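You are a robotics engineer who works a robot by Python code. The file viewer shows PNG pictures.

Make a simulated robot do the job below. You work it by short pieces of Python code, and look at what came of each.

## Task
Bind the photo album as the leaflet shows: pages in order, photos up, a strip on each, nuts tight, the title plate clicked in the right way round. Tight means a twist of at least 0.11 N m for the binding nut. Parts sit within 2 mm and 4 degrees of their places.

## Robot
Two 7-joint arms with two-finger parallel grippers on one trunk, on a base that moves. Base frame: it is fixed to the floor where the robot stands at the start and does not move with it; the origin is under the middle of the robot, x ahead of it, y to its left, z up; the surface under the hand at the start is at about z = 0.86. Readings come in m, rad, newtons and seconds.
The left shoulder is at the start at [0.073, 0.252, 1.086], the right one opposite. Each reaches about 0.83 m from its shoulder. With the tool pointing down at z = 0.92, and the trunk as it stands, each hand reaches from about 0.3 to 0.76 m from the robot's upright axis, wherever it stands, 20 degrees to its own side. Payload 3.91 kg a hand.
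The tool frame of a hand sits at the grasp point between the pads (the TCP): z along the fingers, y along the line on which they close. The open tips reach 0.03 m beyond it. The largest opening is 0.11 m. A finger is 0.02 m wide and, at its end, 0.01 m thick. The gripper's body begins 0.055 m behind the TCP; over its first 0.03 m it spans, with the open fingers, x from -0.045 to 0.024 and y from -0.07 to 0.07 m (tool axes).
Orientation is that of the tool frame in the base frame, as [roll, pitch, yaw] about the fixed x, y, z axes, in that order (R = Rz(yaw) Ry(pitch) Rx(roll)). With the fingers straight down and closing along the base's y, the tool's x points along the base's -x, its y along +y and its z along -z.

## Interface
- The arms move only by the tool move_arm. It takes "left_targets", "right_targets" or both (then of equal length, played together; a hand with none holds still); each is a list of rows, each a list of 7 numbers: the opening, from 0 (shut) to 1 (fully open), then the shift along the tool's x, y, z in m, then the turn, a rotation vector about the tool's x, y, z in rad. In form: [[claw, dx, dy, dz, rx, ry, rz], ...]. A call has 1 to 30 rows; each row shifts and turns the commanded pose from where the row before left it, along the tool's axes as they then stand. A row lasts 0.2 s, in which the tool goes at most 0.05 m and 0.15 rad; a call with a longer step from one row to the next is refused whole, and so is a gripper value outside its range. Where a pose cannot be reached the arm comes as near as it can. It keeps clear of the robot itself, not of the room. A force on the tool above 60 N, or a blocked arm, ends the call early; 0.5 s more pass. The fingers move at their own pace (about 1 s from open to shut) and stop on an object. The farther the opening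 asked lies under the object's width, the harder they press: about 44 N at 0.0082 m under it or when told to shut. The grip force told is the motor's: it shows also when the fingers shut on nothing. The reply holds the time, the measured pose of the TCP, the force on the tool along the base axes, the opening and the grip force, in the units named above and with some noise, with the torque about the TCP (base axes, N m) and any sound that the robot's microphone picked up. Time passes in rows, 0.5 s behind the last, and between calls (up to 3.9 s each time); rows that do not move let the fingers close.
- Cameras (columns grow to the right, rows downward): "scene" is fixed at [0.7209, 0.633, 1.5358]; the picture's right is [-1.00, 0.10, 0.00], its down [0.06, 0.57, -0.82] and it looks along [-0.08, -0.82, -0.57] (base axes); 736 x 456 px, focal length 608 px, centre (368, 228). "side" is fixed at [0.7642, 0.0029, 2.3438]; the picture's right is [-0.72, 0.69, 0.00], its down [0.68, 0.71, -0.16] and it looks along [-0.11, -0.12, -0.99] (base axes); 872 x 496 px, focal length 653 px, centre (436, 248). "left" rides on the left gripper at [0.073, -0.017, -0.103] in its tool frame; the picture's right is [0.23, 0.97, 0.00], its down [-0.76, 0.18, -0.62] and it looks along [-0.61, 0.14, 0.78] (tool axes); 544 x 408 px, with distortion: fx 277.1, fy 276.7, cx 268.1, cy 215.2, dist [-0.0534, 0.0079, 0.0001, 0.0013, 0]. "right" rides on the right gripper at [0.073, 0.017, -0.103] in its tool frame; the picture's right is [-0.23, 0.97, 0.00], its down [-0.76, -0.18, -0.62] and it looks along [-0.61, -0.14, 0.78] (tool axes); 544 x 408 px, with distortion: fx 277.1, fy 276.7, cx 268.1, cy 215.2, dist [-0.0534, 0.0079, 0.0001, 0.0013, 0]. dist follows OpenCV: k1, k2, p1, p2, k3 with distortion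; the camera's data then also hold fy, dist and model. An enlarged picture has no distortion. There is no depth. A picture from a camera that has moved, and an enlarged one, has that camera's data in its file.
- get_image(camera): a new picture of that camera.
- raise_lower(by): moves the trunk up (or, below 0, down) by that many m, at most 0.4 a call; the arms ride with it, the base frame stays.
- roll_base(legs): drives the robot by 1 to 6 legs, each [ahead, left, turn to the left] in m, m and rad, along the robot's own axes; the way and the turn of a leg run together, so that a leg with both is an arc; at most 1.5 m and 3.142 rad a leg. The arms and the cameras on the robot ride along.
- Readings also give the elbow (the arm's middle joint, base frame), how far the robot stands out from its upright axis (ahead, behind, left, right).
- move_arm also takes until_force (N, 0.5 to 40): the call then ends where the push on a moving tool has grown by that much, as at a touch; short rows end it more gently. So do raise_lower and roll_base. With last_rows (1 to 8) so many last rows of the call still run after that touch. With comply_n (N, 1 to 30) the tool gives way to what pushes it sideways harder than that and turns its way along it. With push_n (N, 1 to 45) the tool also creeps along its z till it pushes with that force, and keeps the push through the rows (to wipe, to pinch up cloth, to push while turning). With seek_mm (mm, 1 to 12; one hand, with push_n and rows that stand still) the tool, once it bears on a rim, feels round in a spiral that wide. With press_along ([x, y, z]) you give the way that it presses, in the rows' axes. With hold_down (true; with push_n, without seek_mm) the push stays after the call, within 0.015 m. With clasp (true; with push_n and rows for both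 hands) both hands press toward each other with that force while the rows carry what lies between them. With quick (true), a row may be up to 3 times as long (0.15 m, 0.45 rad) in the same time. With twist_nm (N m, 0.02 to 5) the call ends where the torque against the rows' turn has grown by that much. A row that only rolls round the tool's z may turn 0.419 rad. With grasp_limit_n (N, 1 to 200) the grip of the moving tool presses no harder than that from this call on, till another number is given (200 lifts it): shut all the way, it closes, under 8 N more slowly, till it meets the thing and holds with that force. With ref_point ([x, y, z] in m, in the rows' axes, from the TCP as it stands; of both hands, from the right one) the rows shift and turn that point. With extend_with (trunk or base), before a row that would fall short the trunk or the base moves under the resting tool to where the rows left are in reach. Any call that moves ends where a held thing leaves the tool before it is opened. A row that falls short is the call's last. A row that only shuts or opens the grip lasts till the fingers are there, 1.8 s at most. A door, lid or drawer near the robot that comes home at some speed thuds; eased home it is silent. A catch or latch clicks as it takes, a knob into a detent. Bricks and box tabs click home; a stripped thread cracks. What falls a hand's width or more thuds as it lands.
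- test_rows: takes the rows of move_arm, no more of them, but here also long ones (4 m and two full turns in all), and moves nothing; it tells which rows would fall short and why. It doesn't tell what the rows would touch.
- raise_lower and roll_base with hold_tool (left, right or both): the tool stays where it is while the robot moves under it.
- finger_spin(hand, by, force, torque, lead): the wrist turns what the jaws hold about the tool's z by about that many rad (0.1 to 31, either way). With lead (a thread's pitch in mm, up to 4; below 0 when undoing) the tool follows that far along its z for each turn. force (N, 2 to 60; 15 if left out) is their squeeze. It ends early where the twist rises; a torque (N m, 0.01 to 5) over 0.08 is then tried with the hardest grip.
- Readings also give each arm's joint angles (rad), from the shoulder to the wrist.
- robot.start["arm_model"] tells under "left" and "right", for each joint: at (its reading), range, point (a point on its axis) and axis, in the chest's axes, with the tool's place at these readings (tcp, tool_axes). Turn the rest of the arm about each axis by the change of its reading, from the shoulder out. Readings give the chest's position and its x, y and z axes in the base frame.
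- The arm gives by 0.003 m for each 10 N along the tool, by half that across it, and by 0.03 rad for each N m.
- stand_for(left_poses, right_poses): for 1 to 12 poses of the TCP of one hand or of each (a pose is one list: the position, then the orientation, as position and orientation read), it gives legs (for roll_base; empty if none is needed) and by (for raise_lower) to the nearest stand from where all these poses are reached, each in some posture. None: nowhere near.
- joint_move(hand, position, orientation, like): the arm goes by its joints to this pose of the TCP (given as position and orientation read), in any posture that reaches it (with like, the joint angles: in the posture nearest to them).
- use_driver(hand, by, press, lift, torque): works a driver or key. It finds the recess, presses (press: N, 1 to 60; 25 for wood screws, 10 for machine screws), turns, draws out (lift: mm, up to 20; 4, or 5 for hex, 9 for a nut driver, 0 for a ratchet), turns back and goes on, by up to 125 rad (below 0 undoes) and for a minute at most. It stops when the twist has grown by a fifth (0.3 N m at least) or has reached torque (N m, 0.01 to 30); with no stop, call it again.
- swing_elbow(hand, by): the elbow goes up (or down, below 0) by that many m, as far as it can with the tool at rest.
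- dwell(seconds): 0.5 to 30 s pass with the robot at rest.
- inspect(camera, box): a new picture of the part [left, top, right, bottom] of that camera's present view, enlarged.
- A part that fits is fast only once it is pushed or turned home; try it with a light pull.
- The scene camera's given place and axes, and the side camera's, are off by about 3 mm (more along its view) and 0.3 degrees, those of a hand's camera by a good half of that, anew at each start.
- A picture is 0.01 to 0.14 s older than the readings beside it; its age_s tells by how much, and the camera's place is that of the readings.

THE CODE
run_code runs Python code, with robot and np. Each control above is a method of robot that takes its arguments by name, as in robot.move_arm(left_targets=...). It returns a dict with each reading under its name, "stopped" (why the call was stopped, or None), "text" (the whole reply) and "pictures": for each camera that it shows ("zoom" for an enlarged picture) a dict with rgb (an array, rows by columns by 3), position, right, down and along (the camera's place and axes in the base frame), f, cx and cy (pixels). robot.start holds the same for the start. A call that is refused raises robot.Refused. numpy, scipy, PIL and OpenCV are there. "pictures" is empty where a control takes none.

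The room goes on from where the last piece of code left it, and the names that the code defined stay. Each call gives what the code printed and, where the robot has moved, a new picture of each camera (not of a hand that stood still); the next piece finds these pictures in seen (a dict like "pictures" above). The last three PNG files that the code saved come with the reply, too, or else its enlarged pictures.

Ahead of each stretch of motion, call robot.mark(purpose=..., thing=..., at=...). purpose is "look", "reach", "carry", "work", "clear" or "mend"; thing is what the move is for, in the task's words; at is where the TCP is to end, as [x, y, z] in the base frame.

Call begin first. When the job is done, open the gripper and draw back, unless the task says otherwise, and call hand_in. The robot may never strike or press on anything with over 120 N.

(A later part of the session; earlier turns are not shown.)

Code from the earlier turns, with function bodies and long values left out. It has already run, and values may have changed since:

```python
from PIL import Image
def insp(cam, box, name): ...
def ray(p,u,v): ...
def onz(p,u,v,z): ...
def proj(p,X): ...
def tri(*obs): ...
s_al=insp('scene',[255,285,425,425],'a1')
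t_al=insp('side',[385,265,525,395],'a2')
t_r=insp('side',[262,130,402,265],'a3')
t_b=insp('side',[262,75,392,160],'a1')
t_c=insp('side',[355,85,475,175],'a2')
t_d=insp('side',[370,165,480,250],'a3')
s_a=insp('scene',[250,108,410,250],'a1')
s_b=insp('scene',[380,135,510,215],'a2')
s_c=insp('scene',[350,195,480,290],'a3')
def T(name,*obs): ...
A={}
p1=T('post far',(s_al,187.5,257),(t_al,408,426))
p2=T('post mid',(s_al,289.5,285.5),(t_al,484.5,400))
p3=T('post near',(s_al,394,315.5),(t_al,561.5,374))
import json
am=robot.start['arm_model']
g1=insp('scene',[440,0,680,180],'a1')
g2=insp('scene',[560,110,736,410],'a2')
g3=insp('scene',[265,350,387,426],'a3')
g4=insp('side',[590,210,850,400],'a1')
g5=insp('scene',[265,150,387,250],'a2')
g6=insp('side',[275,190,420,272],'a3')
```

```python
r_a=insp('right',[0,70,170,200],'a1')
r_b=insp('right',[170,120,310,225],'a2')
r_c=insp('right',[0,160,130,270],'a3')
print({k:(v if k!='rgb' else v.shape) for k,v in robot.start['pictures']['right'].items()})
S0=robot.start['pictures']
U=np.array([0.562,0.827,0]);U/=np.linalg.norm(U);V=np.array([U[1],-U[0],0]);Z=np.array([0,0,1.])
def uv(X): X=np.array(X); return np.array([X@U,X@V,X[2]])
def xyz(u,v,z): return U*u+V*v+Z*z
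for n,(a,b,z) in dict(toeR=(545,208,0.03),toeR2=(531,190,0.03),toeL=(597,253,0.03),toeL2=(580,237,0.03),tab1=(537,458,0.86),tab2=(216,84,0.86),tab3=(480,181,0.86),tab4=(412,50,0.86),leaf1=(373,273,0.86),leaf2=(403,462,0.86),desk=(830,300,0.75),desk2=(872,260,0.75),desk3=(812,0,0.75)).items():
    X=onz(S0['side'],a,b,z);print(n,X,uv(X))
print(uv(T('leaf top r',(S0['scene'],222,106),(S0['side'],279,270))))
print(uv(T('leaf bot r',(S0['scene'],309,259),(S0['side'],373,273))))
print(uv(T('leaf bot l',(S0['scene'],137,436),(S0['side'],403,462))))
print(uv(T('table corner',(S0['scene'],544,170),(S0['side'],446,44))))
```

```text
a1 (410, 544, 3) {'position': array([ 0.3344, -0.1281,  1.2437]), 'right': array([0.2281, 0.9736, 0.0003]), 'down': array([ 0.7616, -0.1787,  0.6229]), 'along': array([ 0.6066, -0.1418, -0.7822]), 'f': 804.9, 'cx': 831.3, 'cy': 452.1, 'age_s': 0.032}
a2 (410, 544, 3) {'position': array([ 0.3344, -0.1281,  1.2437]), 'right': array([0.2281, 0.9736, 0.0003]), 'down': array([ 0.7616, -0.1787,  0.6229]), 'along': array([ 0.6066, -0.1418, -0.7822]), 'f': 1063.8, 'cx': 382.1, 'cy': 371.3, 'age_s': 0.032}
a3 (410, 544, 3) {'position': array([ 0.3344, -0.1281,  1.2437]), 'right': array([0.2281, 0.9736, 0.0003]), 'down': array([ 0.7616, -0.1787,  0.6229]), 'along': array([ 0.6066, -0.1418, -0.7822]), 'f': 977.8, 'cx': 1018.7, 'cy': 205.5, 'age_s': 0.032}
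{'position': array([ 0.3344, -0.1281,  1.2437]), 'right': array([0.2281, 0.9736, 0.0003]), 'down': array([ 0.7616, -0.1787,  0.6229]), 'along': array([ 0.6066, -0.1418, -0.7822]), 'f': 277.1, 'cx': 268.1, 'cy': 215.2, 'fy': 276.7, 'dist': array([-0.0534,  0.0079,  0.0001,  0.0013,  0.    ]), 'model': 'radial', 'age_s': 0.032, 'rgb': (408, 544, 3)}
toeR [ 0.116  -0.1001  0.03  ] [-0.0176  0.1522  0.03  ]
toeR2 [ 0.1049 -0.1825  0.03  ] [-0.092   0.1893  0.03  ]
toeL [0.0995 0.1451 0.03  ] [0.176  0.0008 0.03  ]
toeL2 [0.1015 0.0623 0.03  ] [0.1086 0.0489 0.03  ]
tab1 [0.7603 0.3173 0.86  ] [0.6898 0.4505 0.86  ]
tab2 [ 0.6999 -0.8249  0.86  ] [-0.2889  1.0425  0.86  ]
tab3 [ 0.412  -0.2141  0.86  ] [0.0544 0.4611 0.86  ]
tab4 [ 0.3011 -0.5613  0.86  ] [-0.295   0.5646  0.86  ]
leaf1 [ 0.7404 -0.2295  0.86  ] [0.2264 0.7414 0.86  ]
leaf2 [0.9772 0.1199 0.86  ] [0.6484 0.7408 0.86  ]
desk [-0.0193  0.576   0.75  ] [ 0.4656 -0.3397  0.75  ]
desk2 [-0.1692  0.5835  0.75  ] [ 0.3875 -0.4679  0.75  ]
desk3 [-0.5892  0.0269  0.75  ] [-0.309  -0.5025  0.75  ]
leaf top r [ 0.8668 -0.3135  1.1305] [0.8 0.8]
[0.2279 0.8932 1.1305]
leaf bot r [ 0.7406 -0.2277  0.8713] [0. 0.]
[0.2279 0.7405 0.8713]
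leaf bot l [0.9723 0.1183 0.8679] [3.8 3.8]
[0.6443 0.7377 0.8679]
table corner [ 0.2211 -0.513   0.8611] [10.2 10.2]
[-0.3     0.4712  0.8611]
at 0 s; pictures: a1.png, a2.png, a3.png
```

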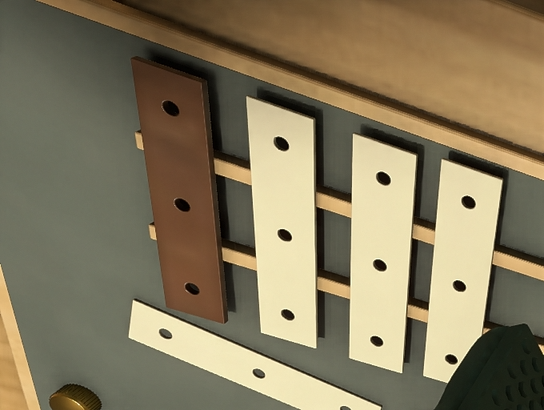

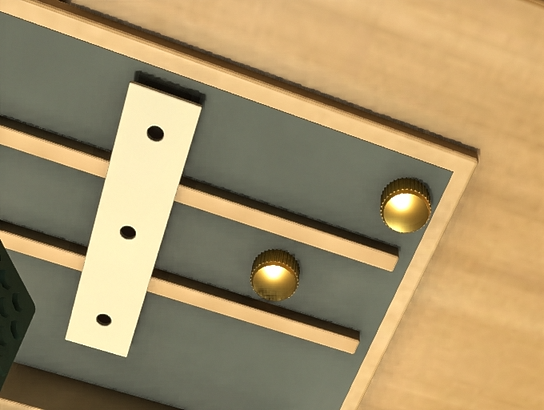

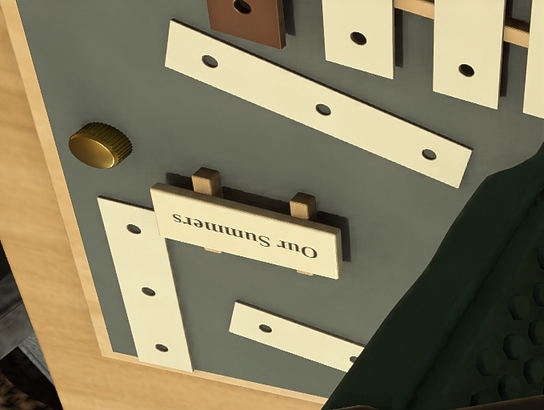

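```python
from scipy import ndimage as ndi
from scipy.optimize import least_squares
from scipy.spatial.transform import Rotation as Rot
def blob(p,u,v,r,thr=0.35):
    im=p['rgb'].astype(float);R=int(r*1.7)+2
    x0,y0=int(u)-R,int(v)-R
    pt=im[max(y0,0):y0+2*R+1,max(x0,0):x0+2*R+1];x0=max(x0,0);y0=max(y0,0)
    yy,xx=np.mgrid[:pt.shape[0],:pt.shape[1]];xx=xx+x0+.5;yy=yy+y0+.5
    d=np.hypot(xx-u,yy-v)
    bg=np.median(pt[(d>r*1.35)&(d<r*1.7)],0)
    dist=np.linalg.norm(pt-bg,axis=2)
    m=dist>thr*np.percentile(dist[d<r],80)
    m&=d<r*1.6
    l,n=ndi.label(m);k=np.bincount(l[(d<r*0.8)&m]).argmax();m=ndi.binary_fill_holes(l==k)
    return float(xx[m].mean()),float(yy[m].mean()),float(2*np.sqrt(m.sum()/np.pi))
def Rrpy(o): return Rot.from_euler('xyz',o).as_matrix()
def tool(r,h): return np.array(r[h+'_position']),Rrpy(r[h+'_orientation'])
# camera corrections: [dpos(3), rotvec(3)] in the camera's own axes (right, down, along)
CAL={c:np.zeros(6) for c in('scene','side','left','right')}
def fix(p,cal=None):
    c=(cal or CAL)[p['cam']]
    M=np.stack([p['right'],p['down'],p['along']],1);uu,_,vt=np.linalg.svd(M);M=uu@vt
    q=dict(p);q['position']=np.array(p['position'])+M@c[:3];M=M@Rot.from_rotvec(c[3:]).as_matrix()
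    q['right'],q['down'],q['along']=M.T
    return q
for p in (s_al,s_a,s_b,s_c,g1,g2,g3,g5): p['cam']='scene'
for p in (t_al,t_r,t_b,t_c,t_d,g4,g6): p['cam']='side'
for p in (r_a,r_b,r_c): p['cam']='right'
OB={}
def ob(name,p,u,v,r=None,s=0.5):
    if r:
        a,b,dd=blob(p,u,v,r)
        if np.hypot(a-u,b-v)>2.5: print('far',name,p['cam'],a-u,b-v)
        u,v=a,b
    OB.setdefault(name,[]).append((p,u,v,s))
H={'s1':[(s_c,[(302,130),(408,162),(518,195)],8),(t_d,[(312.5,179.5),(427.5,160),(542,141)],8.5),(r_b,[(104,320),(128,232.5),(155,133.5)],8.5)],
's2':[(s_b,[(240,367),(360,401),(485,436)],9),(t_c,[(345,401.5),(452,383.5),(559.5,366)],8),(r_a,[(451,359),(459,286),(468.5,202)],7)],
's3':[(s_b,[(276,316.5),(394.5,349),(516.5,382)],9),(t_c,[(324.5,318.5),(431.5,301),(538.5,283)],8),(r_a,[(376.5,341),(379.5,265),(383,178)],7.5)],
's4':[(s_b,[(323,263),(439,294),(559,325)],9),(t_c,[(308.5,223),(415,205.5),(521.5,188)],8),(r_a,[(288,315),(284.5,235),(281,143.5)],8)],
'br':[(s_b,[(368,208),(482,237),(599.5,267)],9),(t_c,[(292,126.5),(398,109),(504,92)],8),(r_a,[(192,288.5),(181.5,204.5),(170.5,108)],8.5)],
's5':[(s_b,[(288,179.5),(217.5,224.5),(144,272)],9),(t_c,[(189,103),(183,205),None],8),(r_c,[(210,61.5),(323,109.5),(429,154)],8.5)],
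's6':[(t_b,[(377,107.5),(265,126),(153.5,144.5)],8.5),(r_c,[(134,229),(149,291.5),(162,348)],7.5)],
's7':[(t_b,[(263.5,256.5),(255,365.5),None],8.5),(r_c,[(265,328),None,None],7)]}
for n,L in H.items():
    for p,pts,r in L:
        for i,q in enumerate(pts):
            if q: ob(f'{n}_{i}',p,q[0],q[1],r)
for n,a,b in [('p0',(121,82.5),(408,426)),('p1',(307.5,135.5),(484.5,400)),('p2',(500,190.5),(561.5,374))]:
    ob(n,g3,*a,s=1);ob(n,t_al,*b,s=0.7)
for n,a,b in [('pa0',(334.5,39.5),(278.5,121.5)),('pa1',(571.5,97),(476.5,55.5)),('pa2',(446.5,370),(573,338)),('pa3',(178,292),(372,405.5))]:
    ob(n,s_al,*a,s=1);ob(n,t_al,*b,s=1)
for n,a,b in [('blue',(593.5,98.5),(567.5,37)),('green',(553,89.5),(519.5,45.5)),('orange',(513,79.5),(472,53)),('purple',(473,70),(424.5,61)),('red',(434,60),(377.5,69)),('teal',(396,51.5),(331,77)),('yellow',(358.5,42),(283.5,84.5)),('cover',(324,17),(230,79.5))]:
    ob('top_'+n,s_a,*a,s=1.5);ob('top_'+n,t_r,*b,s=1.5)
LEVEL=[[f'{s}_{i}' for s in('s1','s2','s3','s4') for i in range(3)],[f'{s}_{i}' for s in('s5','s6','s7') for i in range(3)],['p0','p1','p2'],['pa0','pa1','pa2','pa3'],[f'br_{i}' for i in range(3)]]
ZFIX={}
def bundle(verbose=True):
    names=[n for n in OB if len(OB[n])>1 or any(n in L for L in LEVEL)]
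    cams=['scene','side','left','right']
    X0=[tri(*[(fix(p),u,v) for p,u,v,s in OB[n]])[0] if len(OB[n])>1 else onz(fix(OB[n][0][0]),*OB[n][0][1:3],0.87) for n in names]
    # each distinct hand pose gets its own small reading error
    keys=sorted({(p['cam'],)+tuple(np.round(p['position'],5)) for n in names for p,_,_,_ in OB[n] if p['cam'] in('left','right')})
    x0=np.concatenate([CAL[c] for c in cams]+[np.zeros(6*len(keys))]+X0);k0=24+6*len(keys)
    pics={id(p):p for n in names for p,_,_,_ in OB[n]}
    def res(x):
        cal={c:x[6*i:6*i+6] for i,c in enumerate(cams)};X=dict(zip(names,x[k0:].reshape(-1,3)));r=[]
        F={}
        for i,p in pics.items():
            c=cal[p['cam']]
            if p['cam'] in('left','right'):
                j=keys.index((p['cam'],)+tuple(np.round(p['position'],5)));c=c+x[24+6*j:30+6*j]
            F[i]=fix(p,{p['cam']:c})
        for n in names:
            for p,u,v,s in OB[n]: r+=list((proj(F[id(p)],X[n])-[u,v])/s)
        for c in cams:
            k=1 if c in('scene','side') else 0.55
            r+=list(cal[c]/(k*np.array([.003,.003,.006,.004,.004,.004])))
        for j in range(len(keys)): r+=list(x[24+6*j:30+6*j]/np.array([.0003]*3+[.001]*3))
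        for L in LEVEL:
            zz=np.array([X[n][2] for n in L if n in X]);r+=list((zz-zz.mean())/0.00005)
        for n in names:
            if n[-2:]=='_0' and n[:-1]+'1' in X: r.append((np.linalg.norm(X[n]-X[n[:-1]+'1'])-0.046)/0.0001)
            if n[-2:]=='_2' and n[:-1]+'1' in X: r.append((np.linalg.norm(X[n]-X[n[:-1]+'1'])-0.046)/0.0001)
        for n,(z,s) in ZFIX.items(): r.append((X[n][2]-z)/s)
        return np.array(r)
    o=least_squares(res,x0,x_scale=0.001,loss='soft_l1',f_scale=2)
    for i,c in enumerate(cams): CAL[c]=o.x[6*i:6*i+6]
    PT=dict(zip(names,o.x[k0:].reshape(-1,3)))
    C=np.linalg.inv(o.jac.T@o.jac);sd=np.sqrt(np.diag(C))[k0:].reshape(-1,3)
    if verbose:
        print('rms',np.sqrt(np.mean(o.fun**2)),np.abs(o.fun).max());print(CAL)
        for n,s in zip(names,sd): print(n,PT[n],uv(PT[n]),np.round(s*1000,1))
    return PT
PT=bundle()
```

```text
rms 0.20482681424570479 0.940754833028325
{'scene': array([-0.0007,  0.0028,  0.0005, -0.0031,  0.0008,  0.0025]), 'side': array([ 0.0009,  0.001 , -0.0031, -0.0002,  0.0029,  0.0029]), 'left': array([-0.,  0.,  0.,  0.,  0., -0.]), 'right': array([-0.0009,  0.0002, -0.0018, -0.0007,  0.0007, -0.0011])}
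s1_0 [ 0.564  -0.3035  0.879 ] [0.0659 0.6371 0.879 ] [2.  1.8 2.2]
s1_1 [ 0.526  -0.2776  0.879 ] [0.066  0.5911 0.879 ] [2.  1.7 2.2]
s1_2 [ 0.488  -0.2517  0.879 ] [0.0661 0.5451 0.879 ] [2.  1.7 2.2]
s2_0 [ 0.5103 -0.3778  0.879 ] [-0.0257  0.6344  0.879 ] [2.  1.8 2.2]
s2_1 [ 0.4723 -0.3519  0.879 ] [-0.0256  0.5884  0.879 ] [2.  1.8 2.2]
s2_2 [ 0.4343 -0.326   0.879 ] [-0.0255  0.5424  0.879 ] [2.  1.7 2.2]
s3_0 [ 0.4913 -0.4102  0.879 ] [-0.0631  0.6369  0.879 ] [2.1 1.8 2.2]
s3_1 [ 0.4533 -0.3843  0.879 ] [-0.063   0.5909  0.879 ] [2.1 1.8 2.2]
s3_2 [ 0.4153 -0.3584  0.879 ] [-0.063   0.5449  0.879 ] [2.  1.8 2.2]
s4_0 [ 0.4671 -0.4457  0.879 ] [-0.1061  0.6368  0.879 ] [2.1 1.8 2.2]
s4_1 [ 0.4291 -0.4198  0.879 ] [-0.1061  0.5908  0.879 ] [2.1 1.8 2.2]
s4_2 [ 0.3911 -0.3939  0.879 ] [-0.106   0.5448  0.879 ] [2.1 1.8 2.2]
br_0 [ 0.4428 -0.4814  0.8807] [-0.1493  0.6368  0.8807] [2.1 1.8 2.2]
br_1 [ 0.4048 -0.4555  0.8807] [-0.1492  0.5908  0.8807] [2.1 1.8 2.2]
br_2 [ 0.3668 -0.4295  0.8807] [-0.1491  0.5448  0.8807] [2.1 1.8 2.2]
s5_0 [ 0.4653 -0.5233  0.8709] [-0.1713  0.679   0.8709] [2.2 1.8 2.2]
s5_1 [ 0.4985 -0.4915  0.8709] [-0.1263  0.6885  0.8709] [2.2 1.8 2.2]
s5_2 [ 0.5316 -0.4596  0.8709] [-0.0813  0.698   0.8709] [2.1 1.8 2.2]
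s6_0 [ 0.5388 -0.6302  0.8709] [-0.2184  0.7998  0.8709] [2.3 1.9 2.2]
s6_1 [ 0.5768 -0.656   0.8709] [-0.2183  0.8458  0.8709] [2.3 2.  2.2]
s6_2 [ 0.6149 -0.6818  0.8709] [-0.2183  0.8918  0.8709] [2.3 2.  2.2]
s7_0 [ 0.6148 -0.6152  0.8709] [-0.1633  0.8542  0.8709] [2.3 1.9 2.2]
s7_1 [ 0.6481 -0.5835  0.8709] [-0.1183  0.864   0.8709] [2.3 1.9 2.2]
p0 [0.7771 0.0588 0.9102] [0.4854 0.6097 0.9102] [1.9 1.9 2.2]
p1 [0.7358 0.0786 0.9102] [0.4786 0.5644 0.9102] [1.8 1.8 2.2]
p2 [0.6945 0.0986 0.9102] [0.4719 0.5189 0.9102] [1.8 1.8 2.2]
pa0 [ 0.709  -0.1205  0.8652] [0.2988 0.6541 0.8652] [1.9 1.9 2.2]
pa1 [ 0.5964 -0.0667  0.8652] [0.2801 0.5307 0.8652] [1.9 1.8 2.2]
pa2 [0.6728 0.0916 0.8652] [0.4539 0.505  0.8652] [1.9 1.9 2.2]
pa3 [0.7851 0.0374 0.8652] [0.4722 0.6283 0.8652] [1.9 1.9 2.2]
top_blue [ 0.5511 -0.4228  0.994 ] [-0.04    0.6934  0.994 ] [2.1 2.1 2.6]
top_green [ 0.5743 -0.4388  0.9932] [-0.0402  0.7216  0.9932] [2.1 2.1 2.6]
top_orange [ 0.5973 -0.4548  0.9933] [-0.0405  0.7496  0.9933] [2.2 2.1 2.6]
top_purple [ 0.6206 -0.4706  0.9933] [-0.0404  0.7778  0.9933] [2.2 2.1 2.6]
top_red [ 0.6437 -0.4859  0.9939] [-0.0401  0.8056  0.9939] [2.2 2.1 2.6]
top_teal [ 0.6666 -0.5014  0.9936] [-0.04    0.8332  0.9936] [2.2 2.1 2.6]
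top_yellow [ 0.6896 -0.5172  0.9939] [-0.0402  0.8611  0.9939] [2.2 2.1 2.6]
top_cover [ 0.7105 -0.5376  1.003 ] [-0.0453  0.8898  1.003 ] [2.2 2.2 2.6]
at 0 s; pictures: none, as the robot has not moved
```

```python
def fk(h,q,cp,cR):
    m=am[h];R=np.eye(3);t=np.zeros(3);pts=[];axs=[]
    for i in range(7):
        a=np.array(m['axis'][i]);a=a/np.linalg.norm(a);p=np.array(m['point'][i])
        pts.append(R@p+t);axs.append(R@a)
        Ri=Rot.from_rotvec(a*(q[i]-m['at'][i])).as_matrix();ti=p-Ri@p
        t=R@ti+t;R=R@Ri
    P=R@np.array(m['tcp'])+t;TR=R@np.array(m['tool_axes']).T
    return cp+cR@P,cR@TR,[cp+cR@x for x in pts],[cR@a for a in axs]
def chest(r): return np.array(r['chest position']),np.array(r['chest axes']).T
cp0,cR0=chest(robot.start)
for h in('left','right'):
    P,R,pts,_=fk(h,robot.start[h+'_joint angles'],cp0,cR0);print(P,pts[3],pts[5],np.linalg.norm(pts[1]-pts[3]),np.linalg.norm(pts[5]-pts[3]),np.linalg.norm(P-pts[5]))
def ik(h,P,R,cp,cR,q0,w=0.003,ez=None):
    lo,hi=np.array(am[h]['range']).T
    def f(q):
        p,r,pts,_=fk(h,q,cp,cR)
        e=[p-P,0.3*Rot.from_matrix(r@R.T).as_rotvec(),w*(q-q0)]
        if ez is not None:e.append([0.05*(pts[3][2]-ez)])
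        return np.concatenate(e)
    o=least_squares(f,np.clip(q0,lo+1e-3,hi-1e-3),bounds=(lo,hi))
    p,r,pts,_=fk(h,o.x,cp,cR)
    return o.x,np.linalg.norm(o.fun[:6]),pts
def frame(z,x):
    z=np.array(z,float);z/=np.linalg.norm(z);x=np.array(x,float);x=x-z*(x@z);x/=np.linalg.norm(x)
    return np.stack([x,np.cross(z,x),z],1)
def rot(a,ang): a=np.array(a,float);return Rot.from_rotvec(a/np.linalg.norm(a)*ang).as_matrix()
D=np.radians
AV=PT['p0']-PT['p2'];AV[2]=0;AV/=np.linalg.norm(AV);AU=np.cross(Z,AV);print(AU,AV,np.degrees(np.arctan2(AU@V,AU@U)))
phi=D(3)
Rrack=rot(V,0)@frame(U*np.cos(phi)-Z*np.sin(phi),Z)
def Ralb(th,phi=phi):
    a=AU*np.cos(th)-Z*np.sin(th)
    return frame(a*np.cos(phi)-AV*np.sin(phi),AV)
poses={'rack purple':(xyz(-0.045,0.778,0.938),Rrack),'rack blue':(xyz(-0.045,0.693,0.938),Rrack),'rack cover':(xyz(-0.045,0.89,0.945),Rrack),
'lift cover':(xyz(-0.045,0.89,1.09),Rrack),'lift blue':(xyz(-0.045,0.693,1.09),Rrack),
'album':(PT['p1']-AU*0.19+Z*0.03,Ralb(D(14))),
's4 far':(xyz(-0.106,0.59,0.905),frame(-Z,V)),'s1 far':(xyz(0.066,0.59,0.905),frame(-Z,V)),'posts far':(PT['p1']+Z*0.02,frame(-Z,AV)),
's6 far':(xyz(-0.218,0.846,0.9),frame(-Z,V)),'s7':(xyz(-0.118,0.864,0.9),frame(-Z,-U)),'s7b':(xyz(-0.118,0.864,0.9),frame(-Z,U)),
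's4 near':(xyz(-0.106,0.59,0.905),frame(-Z,-V)),'posts near':(PT['p1']+Z*0.02,frame(-Z,-AV))}
q0=np.array(robot.start['right_joint angles'])
def evalstand(dx,dy,dth,dz=0):
    Rz=rot(Z,dth);cp=Rz@cp0+[dx,dy,dz];cR=Rz@cR0
    print('shoulder',uv(cp+cR@np.array([0.02,-0.252,0])))
    for n,(P,R) in poses.items():
        for q7 in(-1.5,1.5):
            qq=q0.copy();qq[6]=q7;qq[4]=-0.5;qq[5]=1.2
            q,e,pts=ik('right',P,R,cp,cR,qq,w=0.0005,ez=1.15)
            print(f'{n:12s}',np.round(q,2),round(e,4),np.round(uv(pts[3]),3))
            if e<0.002:break
evalstand(0.2,0.066,0)
```

```text
[0.4149 0.226  1.1029] [0.3093 0.4792 1.1516] [0.4149 0.2258 1.2929] 0.3341665158994373 0.3087217908735095 0.189993897533514
[ 0.4065 -0.1456  1.1397] [ 0.3474 -0.4125  1.1869] [ 0.4066 -0.1453  1.3297] 0.3341045341137712 0.30866342233937427 0.18999387120859762
[ 0.4343  0.9008 -0.    ] [ 0.9008 -0.4343  0.    ] -8.459474450396096
shoulder [-0.0001  0.3299  1.0856]
rack purple  [ 0.38  1.82 -0.67  1.42  0.58  1.4  -2.32] 0.0 [-0.252  0.541  1.145]
rack blue    [ 1.29  1.91 -1.48  1.76  0.39  1.24 -2.32] 0.0 [-0.298  0.467  1.148]
rack cover   [ 2.24  1.21 -2.57  0.71  0.65  1.66 -2.06] 0.0002 [-0.178  0.613  1.078]
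lift cover   [ 2.81  1.33 -2.57  0.85  0.27  1.54 -1.69] 0.0 [-0.213  0.583  1.128]
lift blue    [ 1.68  2.08 -1.32  1.85  0.18  1.19 -1.74] 0.0 [-0.32   0.401  1.149]
album        [ 2.64  1.1  -2.57  2.24  1.05  0.32 -1.22] 0.0 [-0.153  0.621  1.148]
s4 far       [ 2.31 -0.14  1.66  2.43  1.48  1.38 -1.67] 0.0 [0.198 0.591 1.15 ]
s1 far       [ 2.03  0.39 -1.35  2.51 -1.21  2.01 -3.  ] 0.2818 [0.097 0.649 1.069]
s1 far       [ 2.97  1.45 -2.43  2.47 -1.52  1.5   1.57] 0.0002 [-0.24   0.56   1.115]
posts far    [ 2.97 -0.21 -2.57  2.04 -2.29  0.11 -3.  ] 0.1761 [0.199 0.472 1.313]
posts far    [ 2.32  0.12 -1.77  1.37 -1.33  1.45  1.66] 0.0 [0.174 0.607 1.15 ]
s6 far       [ 2.36  0.44  1.8   1.21  1.23  1.34 -0.99] 0.0 [0.019 0.657 1.15 ]
s7           [ 2.77  1.32 -2.57  1.95 -1.97  1.28 -3.  ] 0.2292 [-0.211  0.586  1.126]
s7           [ 2.91  1.35 -2.57  1.29 -1.36  1.42  2.01] 0.0 [-0.221  0.576  1.131]
s7b          [ 2.91  1.35 -2.57  1.29 -1.36  1.42 -1.13] 0.0 [-0.221  0.576  1.131]
s4 near      [ 1.73  2.14 -1.31  2.43 -1.48  1.38 -2.24] 0.0 [-0.324  0.379  1.15 ]
posts near   [ 2.32  0.12 -1.77  1.37 -1.33  1.45 -1.48] 0.0 [0.174 0.607 1.15 ]
at 0 s; pictures: none, as the robot has not moved
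```

```python
def rpy(R): return Rot.from_matrix(R).as_euler('xyz')
L=[list(P)+list(rpy(R)) for n,(P,R) in poses.items() if n in('rack purple','rack blue','rack cover','lift cover','album','s4 far','s1 far','posts far','s6 far','s7')]
print(robot.stand_for(right_poses=[[float(x) for x in l] for l in L])['text'])
def ang(a,p,q):
    p=p-a*(a@p);q=q-a*(a@q);return np.arctan2(a@np.cross(p,q),p@q)
def three(a1,a2,a3,R):
    t=R@a3;c=a1@a2
    al=(c*(a2@a3)-a1@t)/(c*c-1);be=(c*(a1@t)-a2@a3)/(c*c-1);n=np.cross(a1,a2)
    g=(1-al*al-be*be-2*al*be*c)/(n@n)
    if g<-1e-4:return []
    out=[]
    for s in(1,-1):
        m=al*a1+be*a2+s*np.sqrt(max(g,0))*n
        t2=ang(a2,a3,m);t1=ang(a1,m,t)
        R3=(rot(a1,t1)@rot(a2,t2)).T@R;x=np.cross(a3,[.3,.5,.8]);out.append((t1,t2,ang(a3,x,R3@x)))
    return out
def allik(h,P,R,cp,cR,sw):
    m=am[h];ax=[np.array(a)/np.linalg.norm(a) for a in m['axis']];pt=[np.array(p) for p in m['point']];at=np.array(m['at']);lo,hi=np.array(m['range']).T
    Pc=cR.T@(P-cp);Rc=cR.T@R;R0=np.array(m['tool_axes']).T;uu,_,vt=np.linalg.svd(R0);R0=uu@vt
    S=pt[1];W=Pc-0.19*Rc[:,2];d=np.linalg.norm(W-S)
    qs=np.linspace(0.25,2.513,60);Ws=pt[3]+Rot.from_rotvec(np.outer(qs-at[3],ax[3])).apply(pt[5]-pt[3]);ds=np.linalg.norm(Ws-S,axis=1)
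    if d>ds.max() or d<ds.min():return []
    q4=np.interp(-d,-ds,qs);R4=rot(ax[3],q4-at[3]);W0=pt[3]+R4@(pt[5]-pt[3])
    F0=frame(W0-S,pt[3]-S);n=(W-S)/d
    out=[]
    for s in sw: # 0: elbow straight down; positive: outward, then up
        F1=frame(n,rot(n,(-s if h=='right' else s))@(cR.T@-Z));Rs=F1@F0.T
        for a in three(ax[0],ax[1],ax[2],Rs):
            for b in three(ax[4],ax[5],ax[6],(Rs@R4).T@Rc@R0.T):
                q=at+np.array([*a,q4-at[3],*b]);mid=(lo+hi)/2;q=(q-mid+np.pi)%(2*np.pi)-np.pi+mid
                mg=np.minimum(q-lo,hi-q).min()
                if mg>0:out.append((s,q,mg,cp+cR@(S+Rs@(pt[3]-S))))
    return out
def show(cp,cR,names=None,sw=D(np.arange(20,161,20))):
    for n,(P,R) in poses.items():
        if names and n not in names: continue
        print(n)
        for s,q,mg,E in allik('right',P,R,cp,cR,sw):
            if q[5]>-0.6 and q[2]<0.8: print('   ',round(np.degrees(s)),np.round(q,2),round(mg,2),np.round(uv(E),2))
def standat(u,v,dth,dz=0,pitch=None):
    cR=rot(Z,dth)@(cR0 if pitch is None else rot([0,1,0],pitch));cp=xyz(u,v,1.0856+dz)-cR@np.array([0.02,-0.252,0]);return cp,cR
show(*standat(-0.04,0.31,D(-20)),names=['rack purple','rack blue','rack cover','album','s4 far','s1 far','posts far','s6 far','posts near'])
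```

```text
legs: [[0.225, 0.075, 0.0]]
by: -0.1
rack purple
    20 [ 0.96  0.56  0.32  1.42 -1.19  1.72 -1.14] 0.29 [-0.18  0.49  0.84]
    40 [ 0.91  0.77  0.08  1.42 -0.94  1.51 -1.26] 0.49 [-0.24  0.48  0.88]
    60 [ 0.93  0.99 -0.22  1.42 -0.65  1.34 -1.42] 0.66 [-0.28  0.47  0.92]
    80 [ 1.13  1.19 -0.67  1.42 -0.33  1.23 -1.64] 0.77 [-0.31  0.48  0.98]
    100 [ 1.74  1.29 -1.51  1.42  0.01  1.2  -1.89] 0.81 [-0.31  0.5   1.04]
    120 [ 2.38  1.21 -2.4   1.42  0.36  1.24 -2.13] 0.16 [-0.3   0.52  1.1 ]
    120 [-0.76  1.94  0.74  1.42  0.36  1.24 -2.13] 0.4 [-0.3   0.52  1.1 ]
    140 [-0.52  2.13  0.25  1.42  0.67  1.35 -2.34] 0.44 [-0.27  0.55  1.15]
    160 [-0.49  2.35 -0.05  1.42  0.95  1.53 -2.51] 0.22 [-0.22  0.58  1.18]
rack blue
    20 [ 0.7   0.49  0.5   1.77 -1.14  1.72 -1.01] 0.29 [-0.19  0.42  0.81]
    40 [ 0.58  0.73  0.34  1.77 -0.94  1.47 -1.15] 0.53 [-0.25  0.4   0.84]
    60 [ 0.48  0.98  0.18  1.77 -0.69  1.27 -1.34] 0.74 [-0.31  0.4   0.9 ]
    80 [ 0.42  1.24 -0.01  1.77 -0.39  1.13 -1.6 ] 0.74 [-0.34  0.4   0.97]
    100 [ 0.82  1.49 -0.63  1.77 -0.03  1.07 -1.91] 0.74 [-0.35  0.43  1.05]
    120 [-0.2   1.78  0.16  1.77  0.32  1.11 -2.22] 0.74 [-0.34  0.46  1.12]
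    140 [-0.17  2.04 -0.1   1.77  0.64  1.24 -2.49] 0.51 [-0.3   0.5   1.18]
    160 [-0.25  2.29 -0.26  1.77  0.89  1.43 -2.7 ] 0.27 [-0.24  0.54  1.22]
rack cover
    20 [ 1.49  0.59 -0.01  0.65 -1.26  1.78 -1.47] 0.22 [-0.16  0.59  0.95]
    40 [ 1.51  0.7  -0.36  0.65 -0.94  1.68 -1.52] 0.33 [-0.18  0.59  0.96]
    60 [ 1.59  0.79 -0.74  0.65 -0.61  1.6  -1.61] 0.41 [-0.2   0.58  0.98]
    80 [ 1.72  0.85 -1.17  0.65 -0.28  1.55 -1.71] 0.46 [-0.21  0.59  1.01]
    100 [ 1.88  0.87 -1.62  0.65  0.05  1.54 -1.83] 0.47 [-0.21  0.59  1.03]
    120 [ 2.03  0.84 -2.08  0.65  0.38  1.56 -1.94] 0.45 [-0.2   0.6   1.05]
    140 [ 2.15  0.77 -2.49  0.65  0.71  1.62 -2.04] 0.07 [-0.19  0.61  1.07]
    140 [-0.99  2.37  0.65  0.65  0.71  1.62 -2.04] 0.16 [-0.19  0.61  1.07]
    160 [-0.93  2.47  0.28  0.65  1.03  1.71 -2.11] 0.1 [-0.17  0.62  1.09]
album
    20 [ 0.91  0.23 -0.38  2.12 -1.77  1.3   0.97] 0.4 [-0.07  0.47  0.79]
    40 [ 1.06  0.48 -0.62  2.12 -1.63  0.99  1.01] 0.4 [-0.13  0.51  0.84]
    60 [ 1.31  0.69 -0.95  2.12 -1.47  0.67  1.  ] 0.4 [-0.18  0.55  0.9 ]
    80 [ 1.68  0.8  -1.4   2.12  1.96 -0.37 -2.29] 0.4 [-0.2   0.59  0.99]
    80 [ 1.68  0.8  -1.4   2.12 -1.18  0.37  0.85] 0.4 [-0.2   0.59  0.99]
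    100 [ 2.1   0.78 -1.89  2.12 -0.03  0.16 -0.18] 0.4 [-0.19  0.61  1.07]
    120 [ 2.43  0.64 -2.3   2.12 -1.97 -0.36  1.89] 0.27 [-0.15  0.62  1.16]
    120 [ 2.43  0.64 -2.3   2.12  1.17  0.36 -1.25] 0.27 [-0.15  0.62  1.16]
s4 far
    80 [ 0.42  1.43  0.22  2.4  -1.59  1.75  1.05] 0.11 [-0.35  0.41  1.04]
    100 [ 0.69  1.74 -0.2   2.4  -1.49  1.41  1.04] 0.11 [-0.35  0.41  1.14]
    120 [ 0.5   2.05 -0.18  2.4  -1.37  1.08  1.  ] 0.11 [-0.32  0.42  1.23]
    140 [ 0.39  2.36 -0.24  2.4  -1.2   0.76  0.88] 0.11 [-0.26  0.43  1.31]
s1 far
    80 [ 1.86  0.96 -1.26  2.36 -1.59  1.75  1.62] 0.15 [-0.24  0.58  1.04]
    100 [ 2.41  0.96 -1.87  2.36 -1.49  1.41  1.61] 0.15 [-0.24  0.57  1.14]
    120 [ 2.83  0.8  -2.36  2.36 -1.36  1.09  1.56] 0.14 [-0.21  0.56  1.23]
    120 [-0.31  2.34  0.78  2.36 -1.36  1.09  1.56] 0.15 [-0.21  0.56  1.23]
posts far
    80 [ 2.07 -0.35 -1.4   1.09 -1.69  1.71  1.53] 0.05 [0.17 0.57 1.08]
    100 [ 2.25 -0.35 -1.64  1.09 -1.39  1.53  1.53] 0.06 [0.17 0.57 1.13]
    120 [ 2.44 -0.38 -1.88  1.09 -1.09  1.35  1.46] 0.02 [0.17 0.55 1.17]
s6 far
    60 [ 1.59  1.01 -0.67  1.18 -2.01  1.87  0.23] 0.14 [-0.26  0.55  1.01]
    80 [ 1.91  1.12 -1.24  1.18 -1.71  1.68  0.29] 0.33 [-0.28  0.54  1.06]
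    100 [ 2.34  1.12 -1.92  1.18 -1.42  1.48  0.29] 0.53 [-0.28  0.54  1.11]
    120 [ 2.65  1.01 -2.49  1.18 -1.13  1.28  0.23] 0.08 [-0.26  0.55  1.16]
    120 [-0.5   2.14  0.65  1.18 -1.13  1.28  0.23] 0.43 [-0.26  0.55  1.16]
    140 [-0.36  2.3   0.25  1.18 -0.8   1.12  0.11] 0.26 [-0.23  0.56  1.21]
    160 [-0.34  2.49 -0.06  1.18 -0.42  1.   -0.08] 0.08 [-0.18  0.57  1.23]
posts near
    80 [ 2.07 -0.35 -1.4   1.09 -1.69  1.71 -1.61] 0.05 [0.17 0.57 1.08]
    100 [ 2.25 -0.35 -1.64  1.09 -1.39  1.53 -1.62] 0.06 [0.17 0.57 1.13]
    120 [ 2.44 -0.38 -1.88  1.09 -1.09  1.35 -1.68] 0.02 [0.17 0.55 1.17]
at 0 s; pictures: scene, side
```

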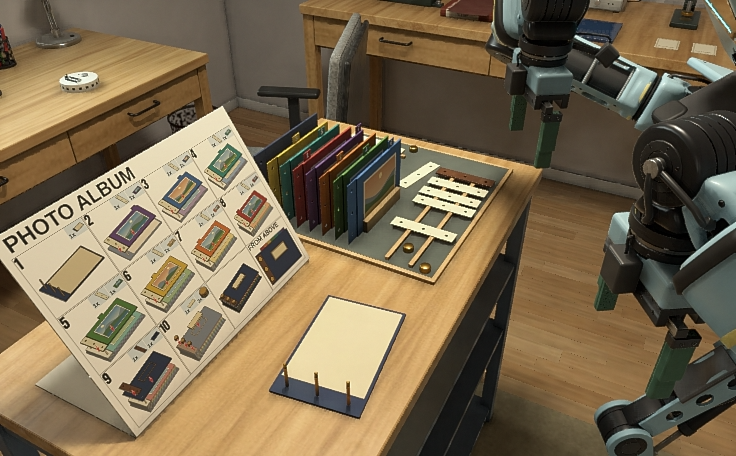

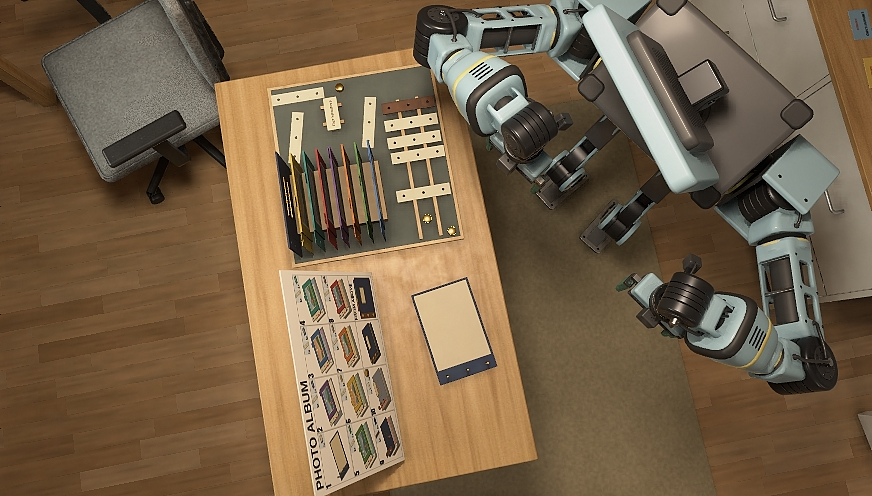

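```python
import itertools,time
t0=time.time()
names=['rack purple','rack blue','rack cover','lift cover','album','s4 far','s1 far','posts far','s6 far']
res=[]
for dz,pit in((0,0),(0.08,-10),(0.14,-18)):
  for hd in(0,-17,-34):
    for u in(-0.06,0.0,0.06,0.12):
      for v in(0.29,0.33,0.37,0.41):
        cp,cR=standat(u,v,D(hd),dz,D(pit));sc=[]
        for n in names:
            P,R=poses[n];best=-1
            for s,q,mg,E in allik('right',P,R,cp,cR,D(np.arange(55,130,15))):
                if q[5]>0 and q[2]<0.8 and E[2]>1.04: best=max(best,min(mg,1.6-q[1]))
            sc.append(best)
            if best<0:break
        if min(sc)>0:res.append((round(min(sc),2),dz,hd,u,v,np.round(sc,2)))
res.sort(key=lambda r:-r[0])
for r in res[:25]:print(r)
print(time.time()-t0)
```

```text
(np.float64(0.03), 0, -17, -0.06, 0.33, array([0.22, 0.12, 0.54, 0.55, 0.36, 0.03, 0.11, 0.03, 0.39]))
(np.float64(0.03), 0.08, -17, -0.06, 0.33, array([0.34, 0.24, 0.53, 0.59, 0.48, 0.06, 0.14, 0.03, 0.41]))
(np.float64(0.03), 0.14, -17, 0.0, 0.37, array([0.51, 0.39, 0.37, 0.52, 0.41, 0.07, 0.03, 0.21, 0.42]))
(np.float64(0.01), 0.14, 0, -0.06, 0.37, array([0.45, 0.1 , 0.54, 0.55, 0.49, 0.01, 0.1 , 0.29, 0.4 ]))
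(np.float64(0.01), 0.14, -17, -0.06, 0.37, array([0.51, 0.48, 0.59, 0.61, 0.49, 0.01, 0.1 , 0.01, 0.4 ]))
4.153700828552246
at 0 s; pictures: none, as the robot has not moved
```

```python
poses['rack teal']=(xyz(-0.045,0.833,0.938),Rrack);poses['lift teal']=(xyz(-0.045,0.833,1.09),Rrack)
poses['rack orange']=(xyz(-0.045,0.75,0.938),Rrack)
poses['s2 far']=(xyz(-0.026,0.59,0.905),frame(-Z,V));poses['br far']=(xyz(-0.149,0.59,0.905),frame(-Z,V))
poses['s2 up']=(xyz(-0.026,0.58,0.97),frame(-Z,V))
poses['carry']=(xyz(0.05,0.62,1.09),frame(U,V+Z))
def scan(names):
  res=[]
  for dz,pit in((0,0),(0.08,-10),(0.14,-18)):
   for hd in(10,0,-10,-20,-34):
    for u in(-0.09,-0.06,-0.03,0.0,0.03,0.06,0.1):
      for v in(0.26,0.28,0.30,0.32,0.34,0.36):
        cp,cR=standat(u,v,D(hd),dz,D(pit));sc=[]
        for n in names:
            P,R=poses[n];best=-1
            for s,q,mg,E in allik('right',P,R,cp,cR,D(np.arange(55,130,15))):
                if q[5]>0 and q[2]<0.8 and E[2]>1.04: best=max(best,min(mg,1.6-q[1]))
            sc.append(best)
            if best<0.03:break
        if min(sc)>0.03:res.append((float(round(min(sc),2)),dz,hd,u,v,np.round(sc,2)))
  res.sort(key=lambda r:-r[0])
  for r in res[:14]:print(r)
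scan(['rack teal','s2 far','posts far','rack blue','lift teal','album','s4 far','s1 far','carry'])
print()
scan(['rack cover','br far','posts far','rack orange','lift cover','album','s6 far','carry'])
```

```text
(0.22, 0.14, -10, -0.03, 0.3, array([0.39, 0.22, 0.25, 0.52, 0.5 , 0.65, 0.25, 0.27, 0.34]))
(0.21, 0.14, 0, -0.06, 0.3, array([0.51, 0.22, 0.29, 0.37, 0.55, 0.65, 0.22, 0.3 , 0.21]))
(0.2, 0.08, -10, -0.03, 0.28, array([0.44, 0.22, 0.27, 0.25, 0.49, 0.59, 0.21, 0.27, 0.2 ]))
(0.2, 0.08, -20, 0.0, 0.28, array([0.29, 0.22, 0.2 , 0.28, 0.5 , 0.56, 0.22, 0.24, 0.23]))
(0.16, 0.14, -10, 0.0, 0.32, array([0.39, 0.16, 0.36, 0.46, 0.46, 0.55, 0.17, 0.18, 0.19]))
(0.16, 0.14, -20, 0.0, 0.32, array([0.39, 0.16, 0.19, 0.51, 0.54, 0.55, 0.22, 0.18, 0.36]))
(0.16, 0.14, -20, 0.03, 0.32, array([0.22, 0.17, 0.28, 0.51, 0.45, 0.52, 0.26, 0.16, 0.34]))
(0.15, 0.08, -10, -0.06, 0.3, array([0.54, 0.15, 0.15, 0.25, 0.55, 0.57, 0.16, 0.24, 0.26]))
(0.15, 0.08, -20, 0.0, 0.3, array([0.43, 0.15, 0.2 , 0.26, 0.52, 0.49, 0.21, 0.17, 0.25]))
(0.15, 0.08, -20, 0.03, 0.3, array([0.3 , 0.17, 0.3 , 0.26, 0.46, 0.46, 0.15, 0.15, 0.22]))
(0.15, 0.14, 0, -0.06, 0.32, array([0.55, 0.16, 0.3 , 0.28, 0.56, 0.63, 0.16, 0.24, 0.15]))
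(0.15, 0.14, -10, -0.03, 0.32, array([0.51, 0.15, 0.25, 0.5 , 0.54, 0.59, 0.19, 0.21, 0.26]))
(0.14, 0.14, 0, -0.09, 0.32, array([0.63, 0.18, 0.14, 0.33, 0.58, 0.69, 0.15, 0.29, 0.24]))
(0.13, 0.08, -10, -0.06, 0.28, array([0.55, 0.22, 0.13, 0.25, 0.57, 0.64, 0.23, 0.3 , 0.25]))

(0.13, 0.14, -10, -0.06, 0.34, array([0.41, 0.14, 0.13, 0.51, 0.54, 0.57, 0.42, 0.23]))
(0.11, 0.14, -20, 0.0, 0.36, array([0.28, 0.11, 0.17, 0.51, 0.51, 0.43, 0.43, 0.24]))
(0.09, 0.08, -20, -0.03, 0.32, array([0.29, 0.12, 0.09, 0.32, 0.53, 0.46, 0.46, 0.25]))
(0.08, 0.14, -10, -0.06, 0.36, array([0.55, 0.08, 0.13, 0.52, 0.59, 0.52, 0.41, 0.17]))
(0.07, 0.14, 0, -0.09, 0.34, array([0.53, 0.07, 0.16, 0.52, 0.57, 0.63, 0.42, 0.18]))
(0.07, 0.14, -20, -0.03, 0.36, array([0.44, 0.12, 0.07, 0.51, 0.59, 0.47, 0.42, 0.2 ]))
at 0 s; pictures: none, as the robot has not moved
```

```python
robot.mark(purpose='reach',thing='purple page 7',at=[float(x) for x in poses['rack purple'][0]])
r=robot.raise_lower(by=0.14);print(r['text'])
cp1,cR1=chest(r)
print(cp1+cR1@np.array([0.02,-0.252,0]))
```

```text
t: 2.3
left_position: [0.4176, 0.2246, 1.2418]
left_orientation: [3.139, -0.002, -3.139]
left_wrist_force: [-0.2, 0.7, 0.1]
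left_torque: [0.02, -0.01, -0.02]
left_finger_gap: 0.1102
left_grasp_force: 0.1
left_joint angles: [1.979, 0.768, -1.201, 1.827, 1.845, -2.011, 1.147]
left_elbow: [0.2751, 0.4642, 1.2945]
right_position: [0.4091, -0.1453, 1.2793]
right_orientation: [3.139, -0.002, -3.141]
right_wrist_force: [-0.1, 1.0, 0.3]
right_torque: [-0.02, 0.03, -0.01]
right_finger_gap: 0.1098
right_grasp_force: 0.1
right_joint angles: [2.079, 0.552, -1.218, 1.73, -1.223, 2.009, -1.841]
right_elbow: [0.3076, -0.4013, 1.3302]
trunk travel left (down, up): [-0.49, 0.024]
robot x, y, heading: [0.0008, -0.0005, 0.0]
stands out: [0.466, 0.28, 0.538, 0.476]
chest position: [0.0051, -0.0005, 1.2408]
chest axes: [[0.9739, 0.0, -0.227], [0.0, 1.0, 0.0], [0.227, 0.0, 0.9739]]
[ 0.0246 -0.2525  1.2363]
at 2 s; pictures: scene, right, left, side
```

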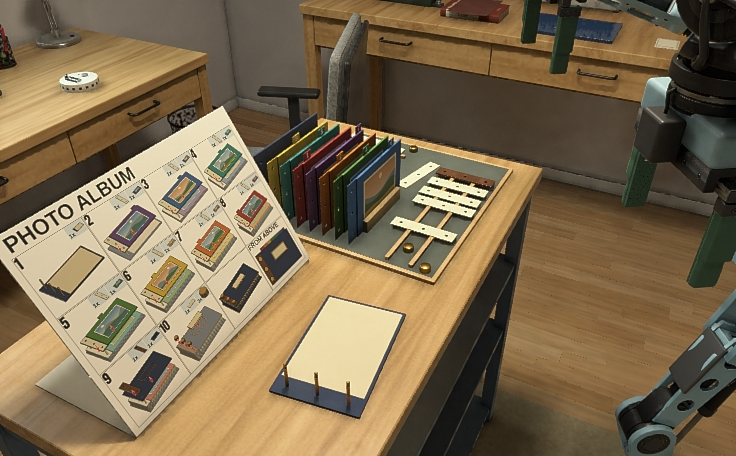

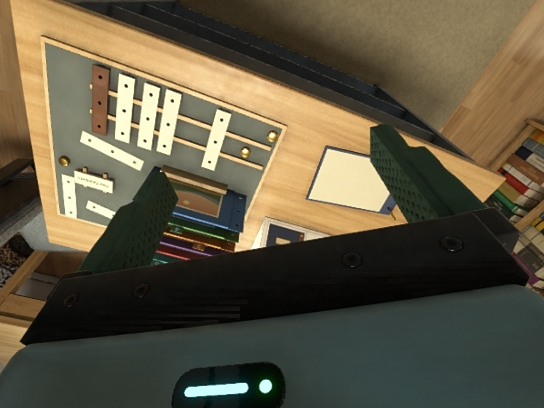

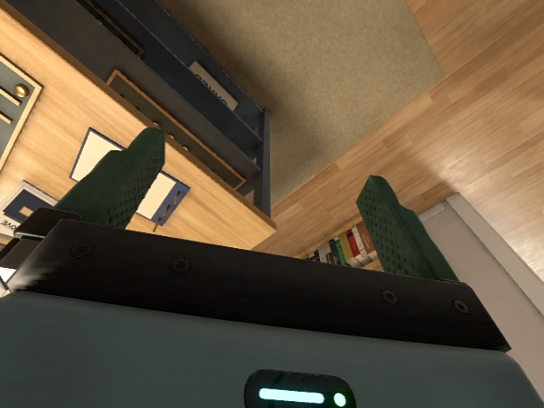

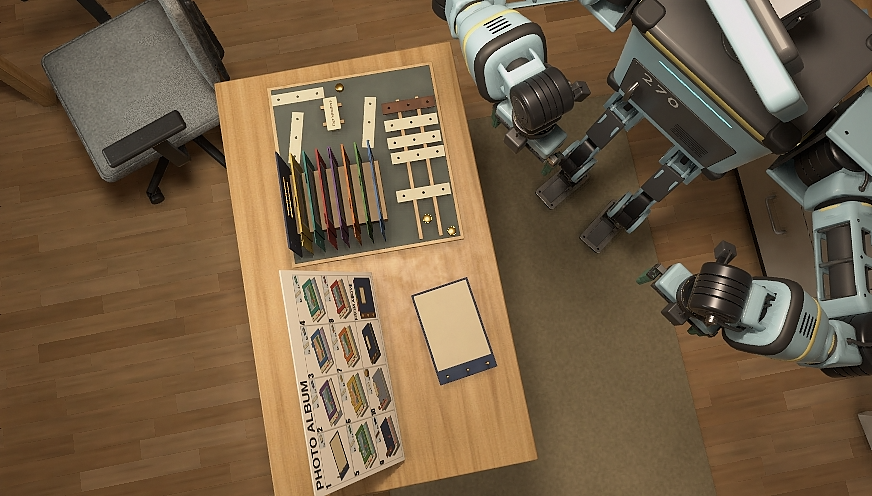

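```python
r=robot.roll_base(legs=[[0.24,0.069,float(D(-8))]]);print(r['text'])
cp1,cR1=chest(r)
print(uv(cp1+cR1@np.array([0.02,-0.252,0])))
LAST=r
```

```text
t: 4.5
left_position: [0.6907, 0.214, 1.2424]
left_orientation: [3.141, 0.001, 3.001]
left_wrist_force: [0.8, -0.8, -0.2]
left_torque: [0.0, 0.0, -0.01]
left_finger_gap: 0.1102
left_grasp_force: 0.0
left_joint angles: [1.981, 0.768, -1.201, 1.829, 1.847, -2.011, 1.148]
left_elbow: [0.583, 0.4712, 1.2942]
right_position: [0.6293, -0.1509, 1.2792]
right_orientation: [3.141, 0.0, 2.999]
right_wrist_force: [0.7, 0.4, 0.3]
right_torque: [0.0, 0.02, -0.01]
right_finger_gap: 0.1098
right_grasp_force: 0.0
right_joint angles: [2.08, 0.552, -1.216, 1.731, -1.223, 2.009, -1.84]
right_elbow: [0.4899, -0.392, 1.3283]
trunk travel left (down, up): [-0.49, 0.024]
robot x, y, heading: [0.2475, 0.0511, -0.146]
stands out: [0.466, 0.28, 0.539, 0.476]
chest position: [0.2507, 0.051, 1.2419]
chest axes: [[0.964, -0.1383, -0.2271], [0.142, 0.9899, -0.0003], [0.2248, -0.032, 0.9739]]
[-0.0348  0.3068  1.2374]
at 5 s; pictures: scene, right, left, side
```

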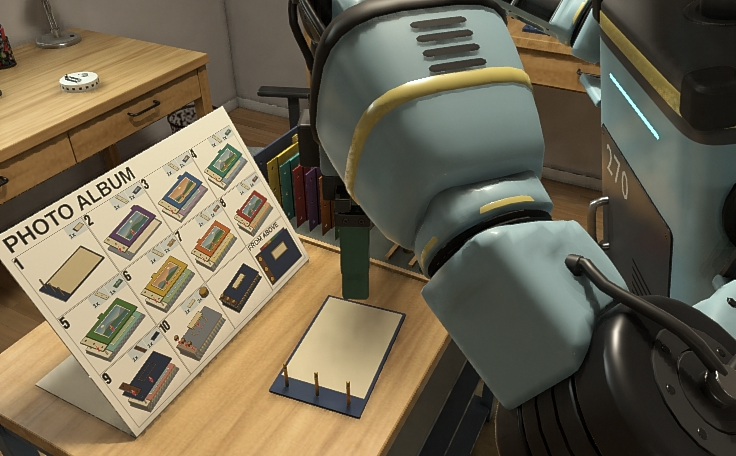

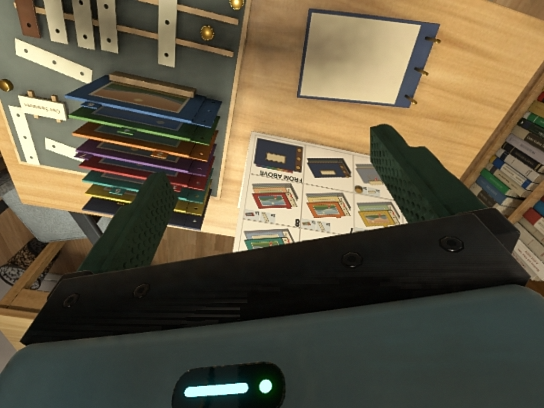

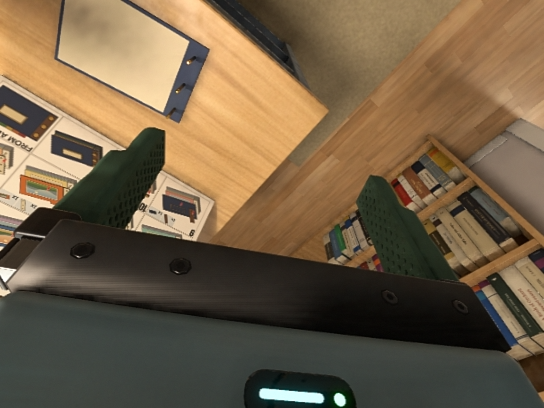

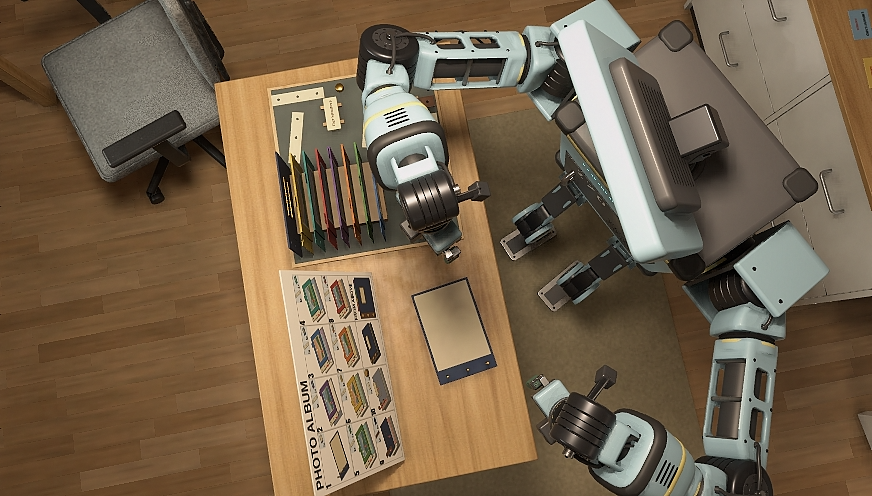

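```python
def insp(cam, box, name=None):
    r = robot.inspect(camera=cam, box=[int(round(b)) for b in box])
    p = r['pictures']['zoom'];p['cam']=cam
    if name: Image.fromarray(p['rgb']).save(name+'.png')
    return p
r2_al=insp('right',[290,0,450,120],'a1')
l2_al=insp('left',[90,25,230,130],'a2')
r2_r=insp('right',[0,55,230,228],'a3')
```

```text
at 5 s; pictures: a1.png, a2.png, a3.png
```

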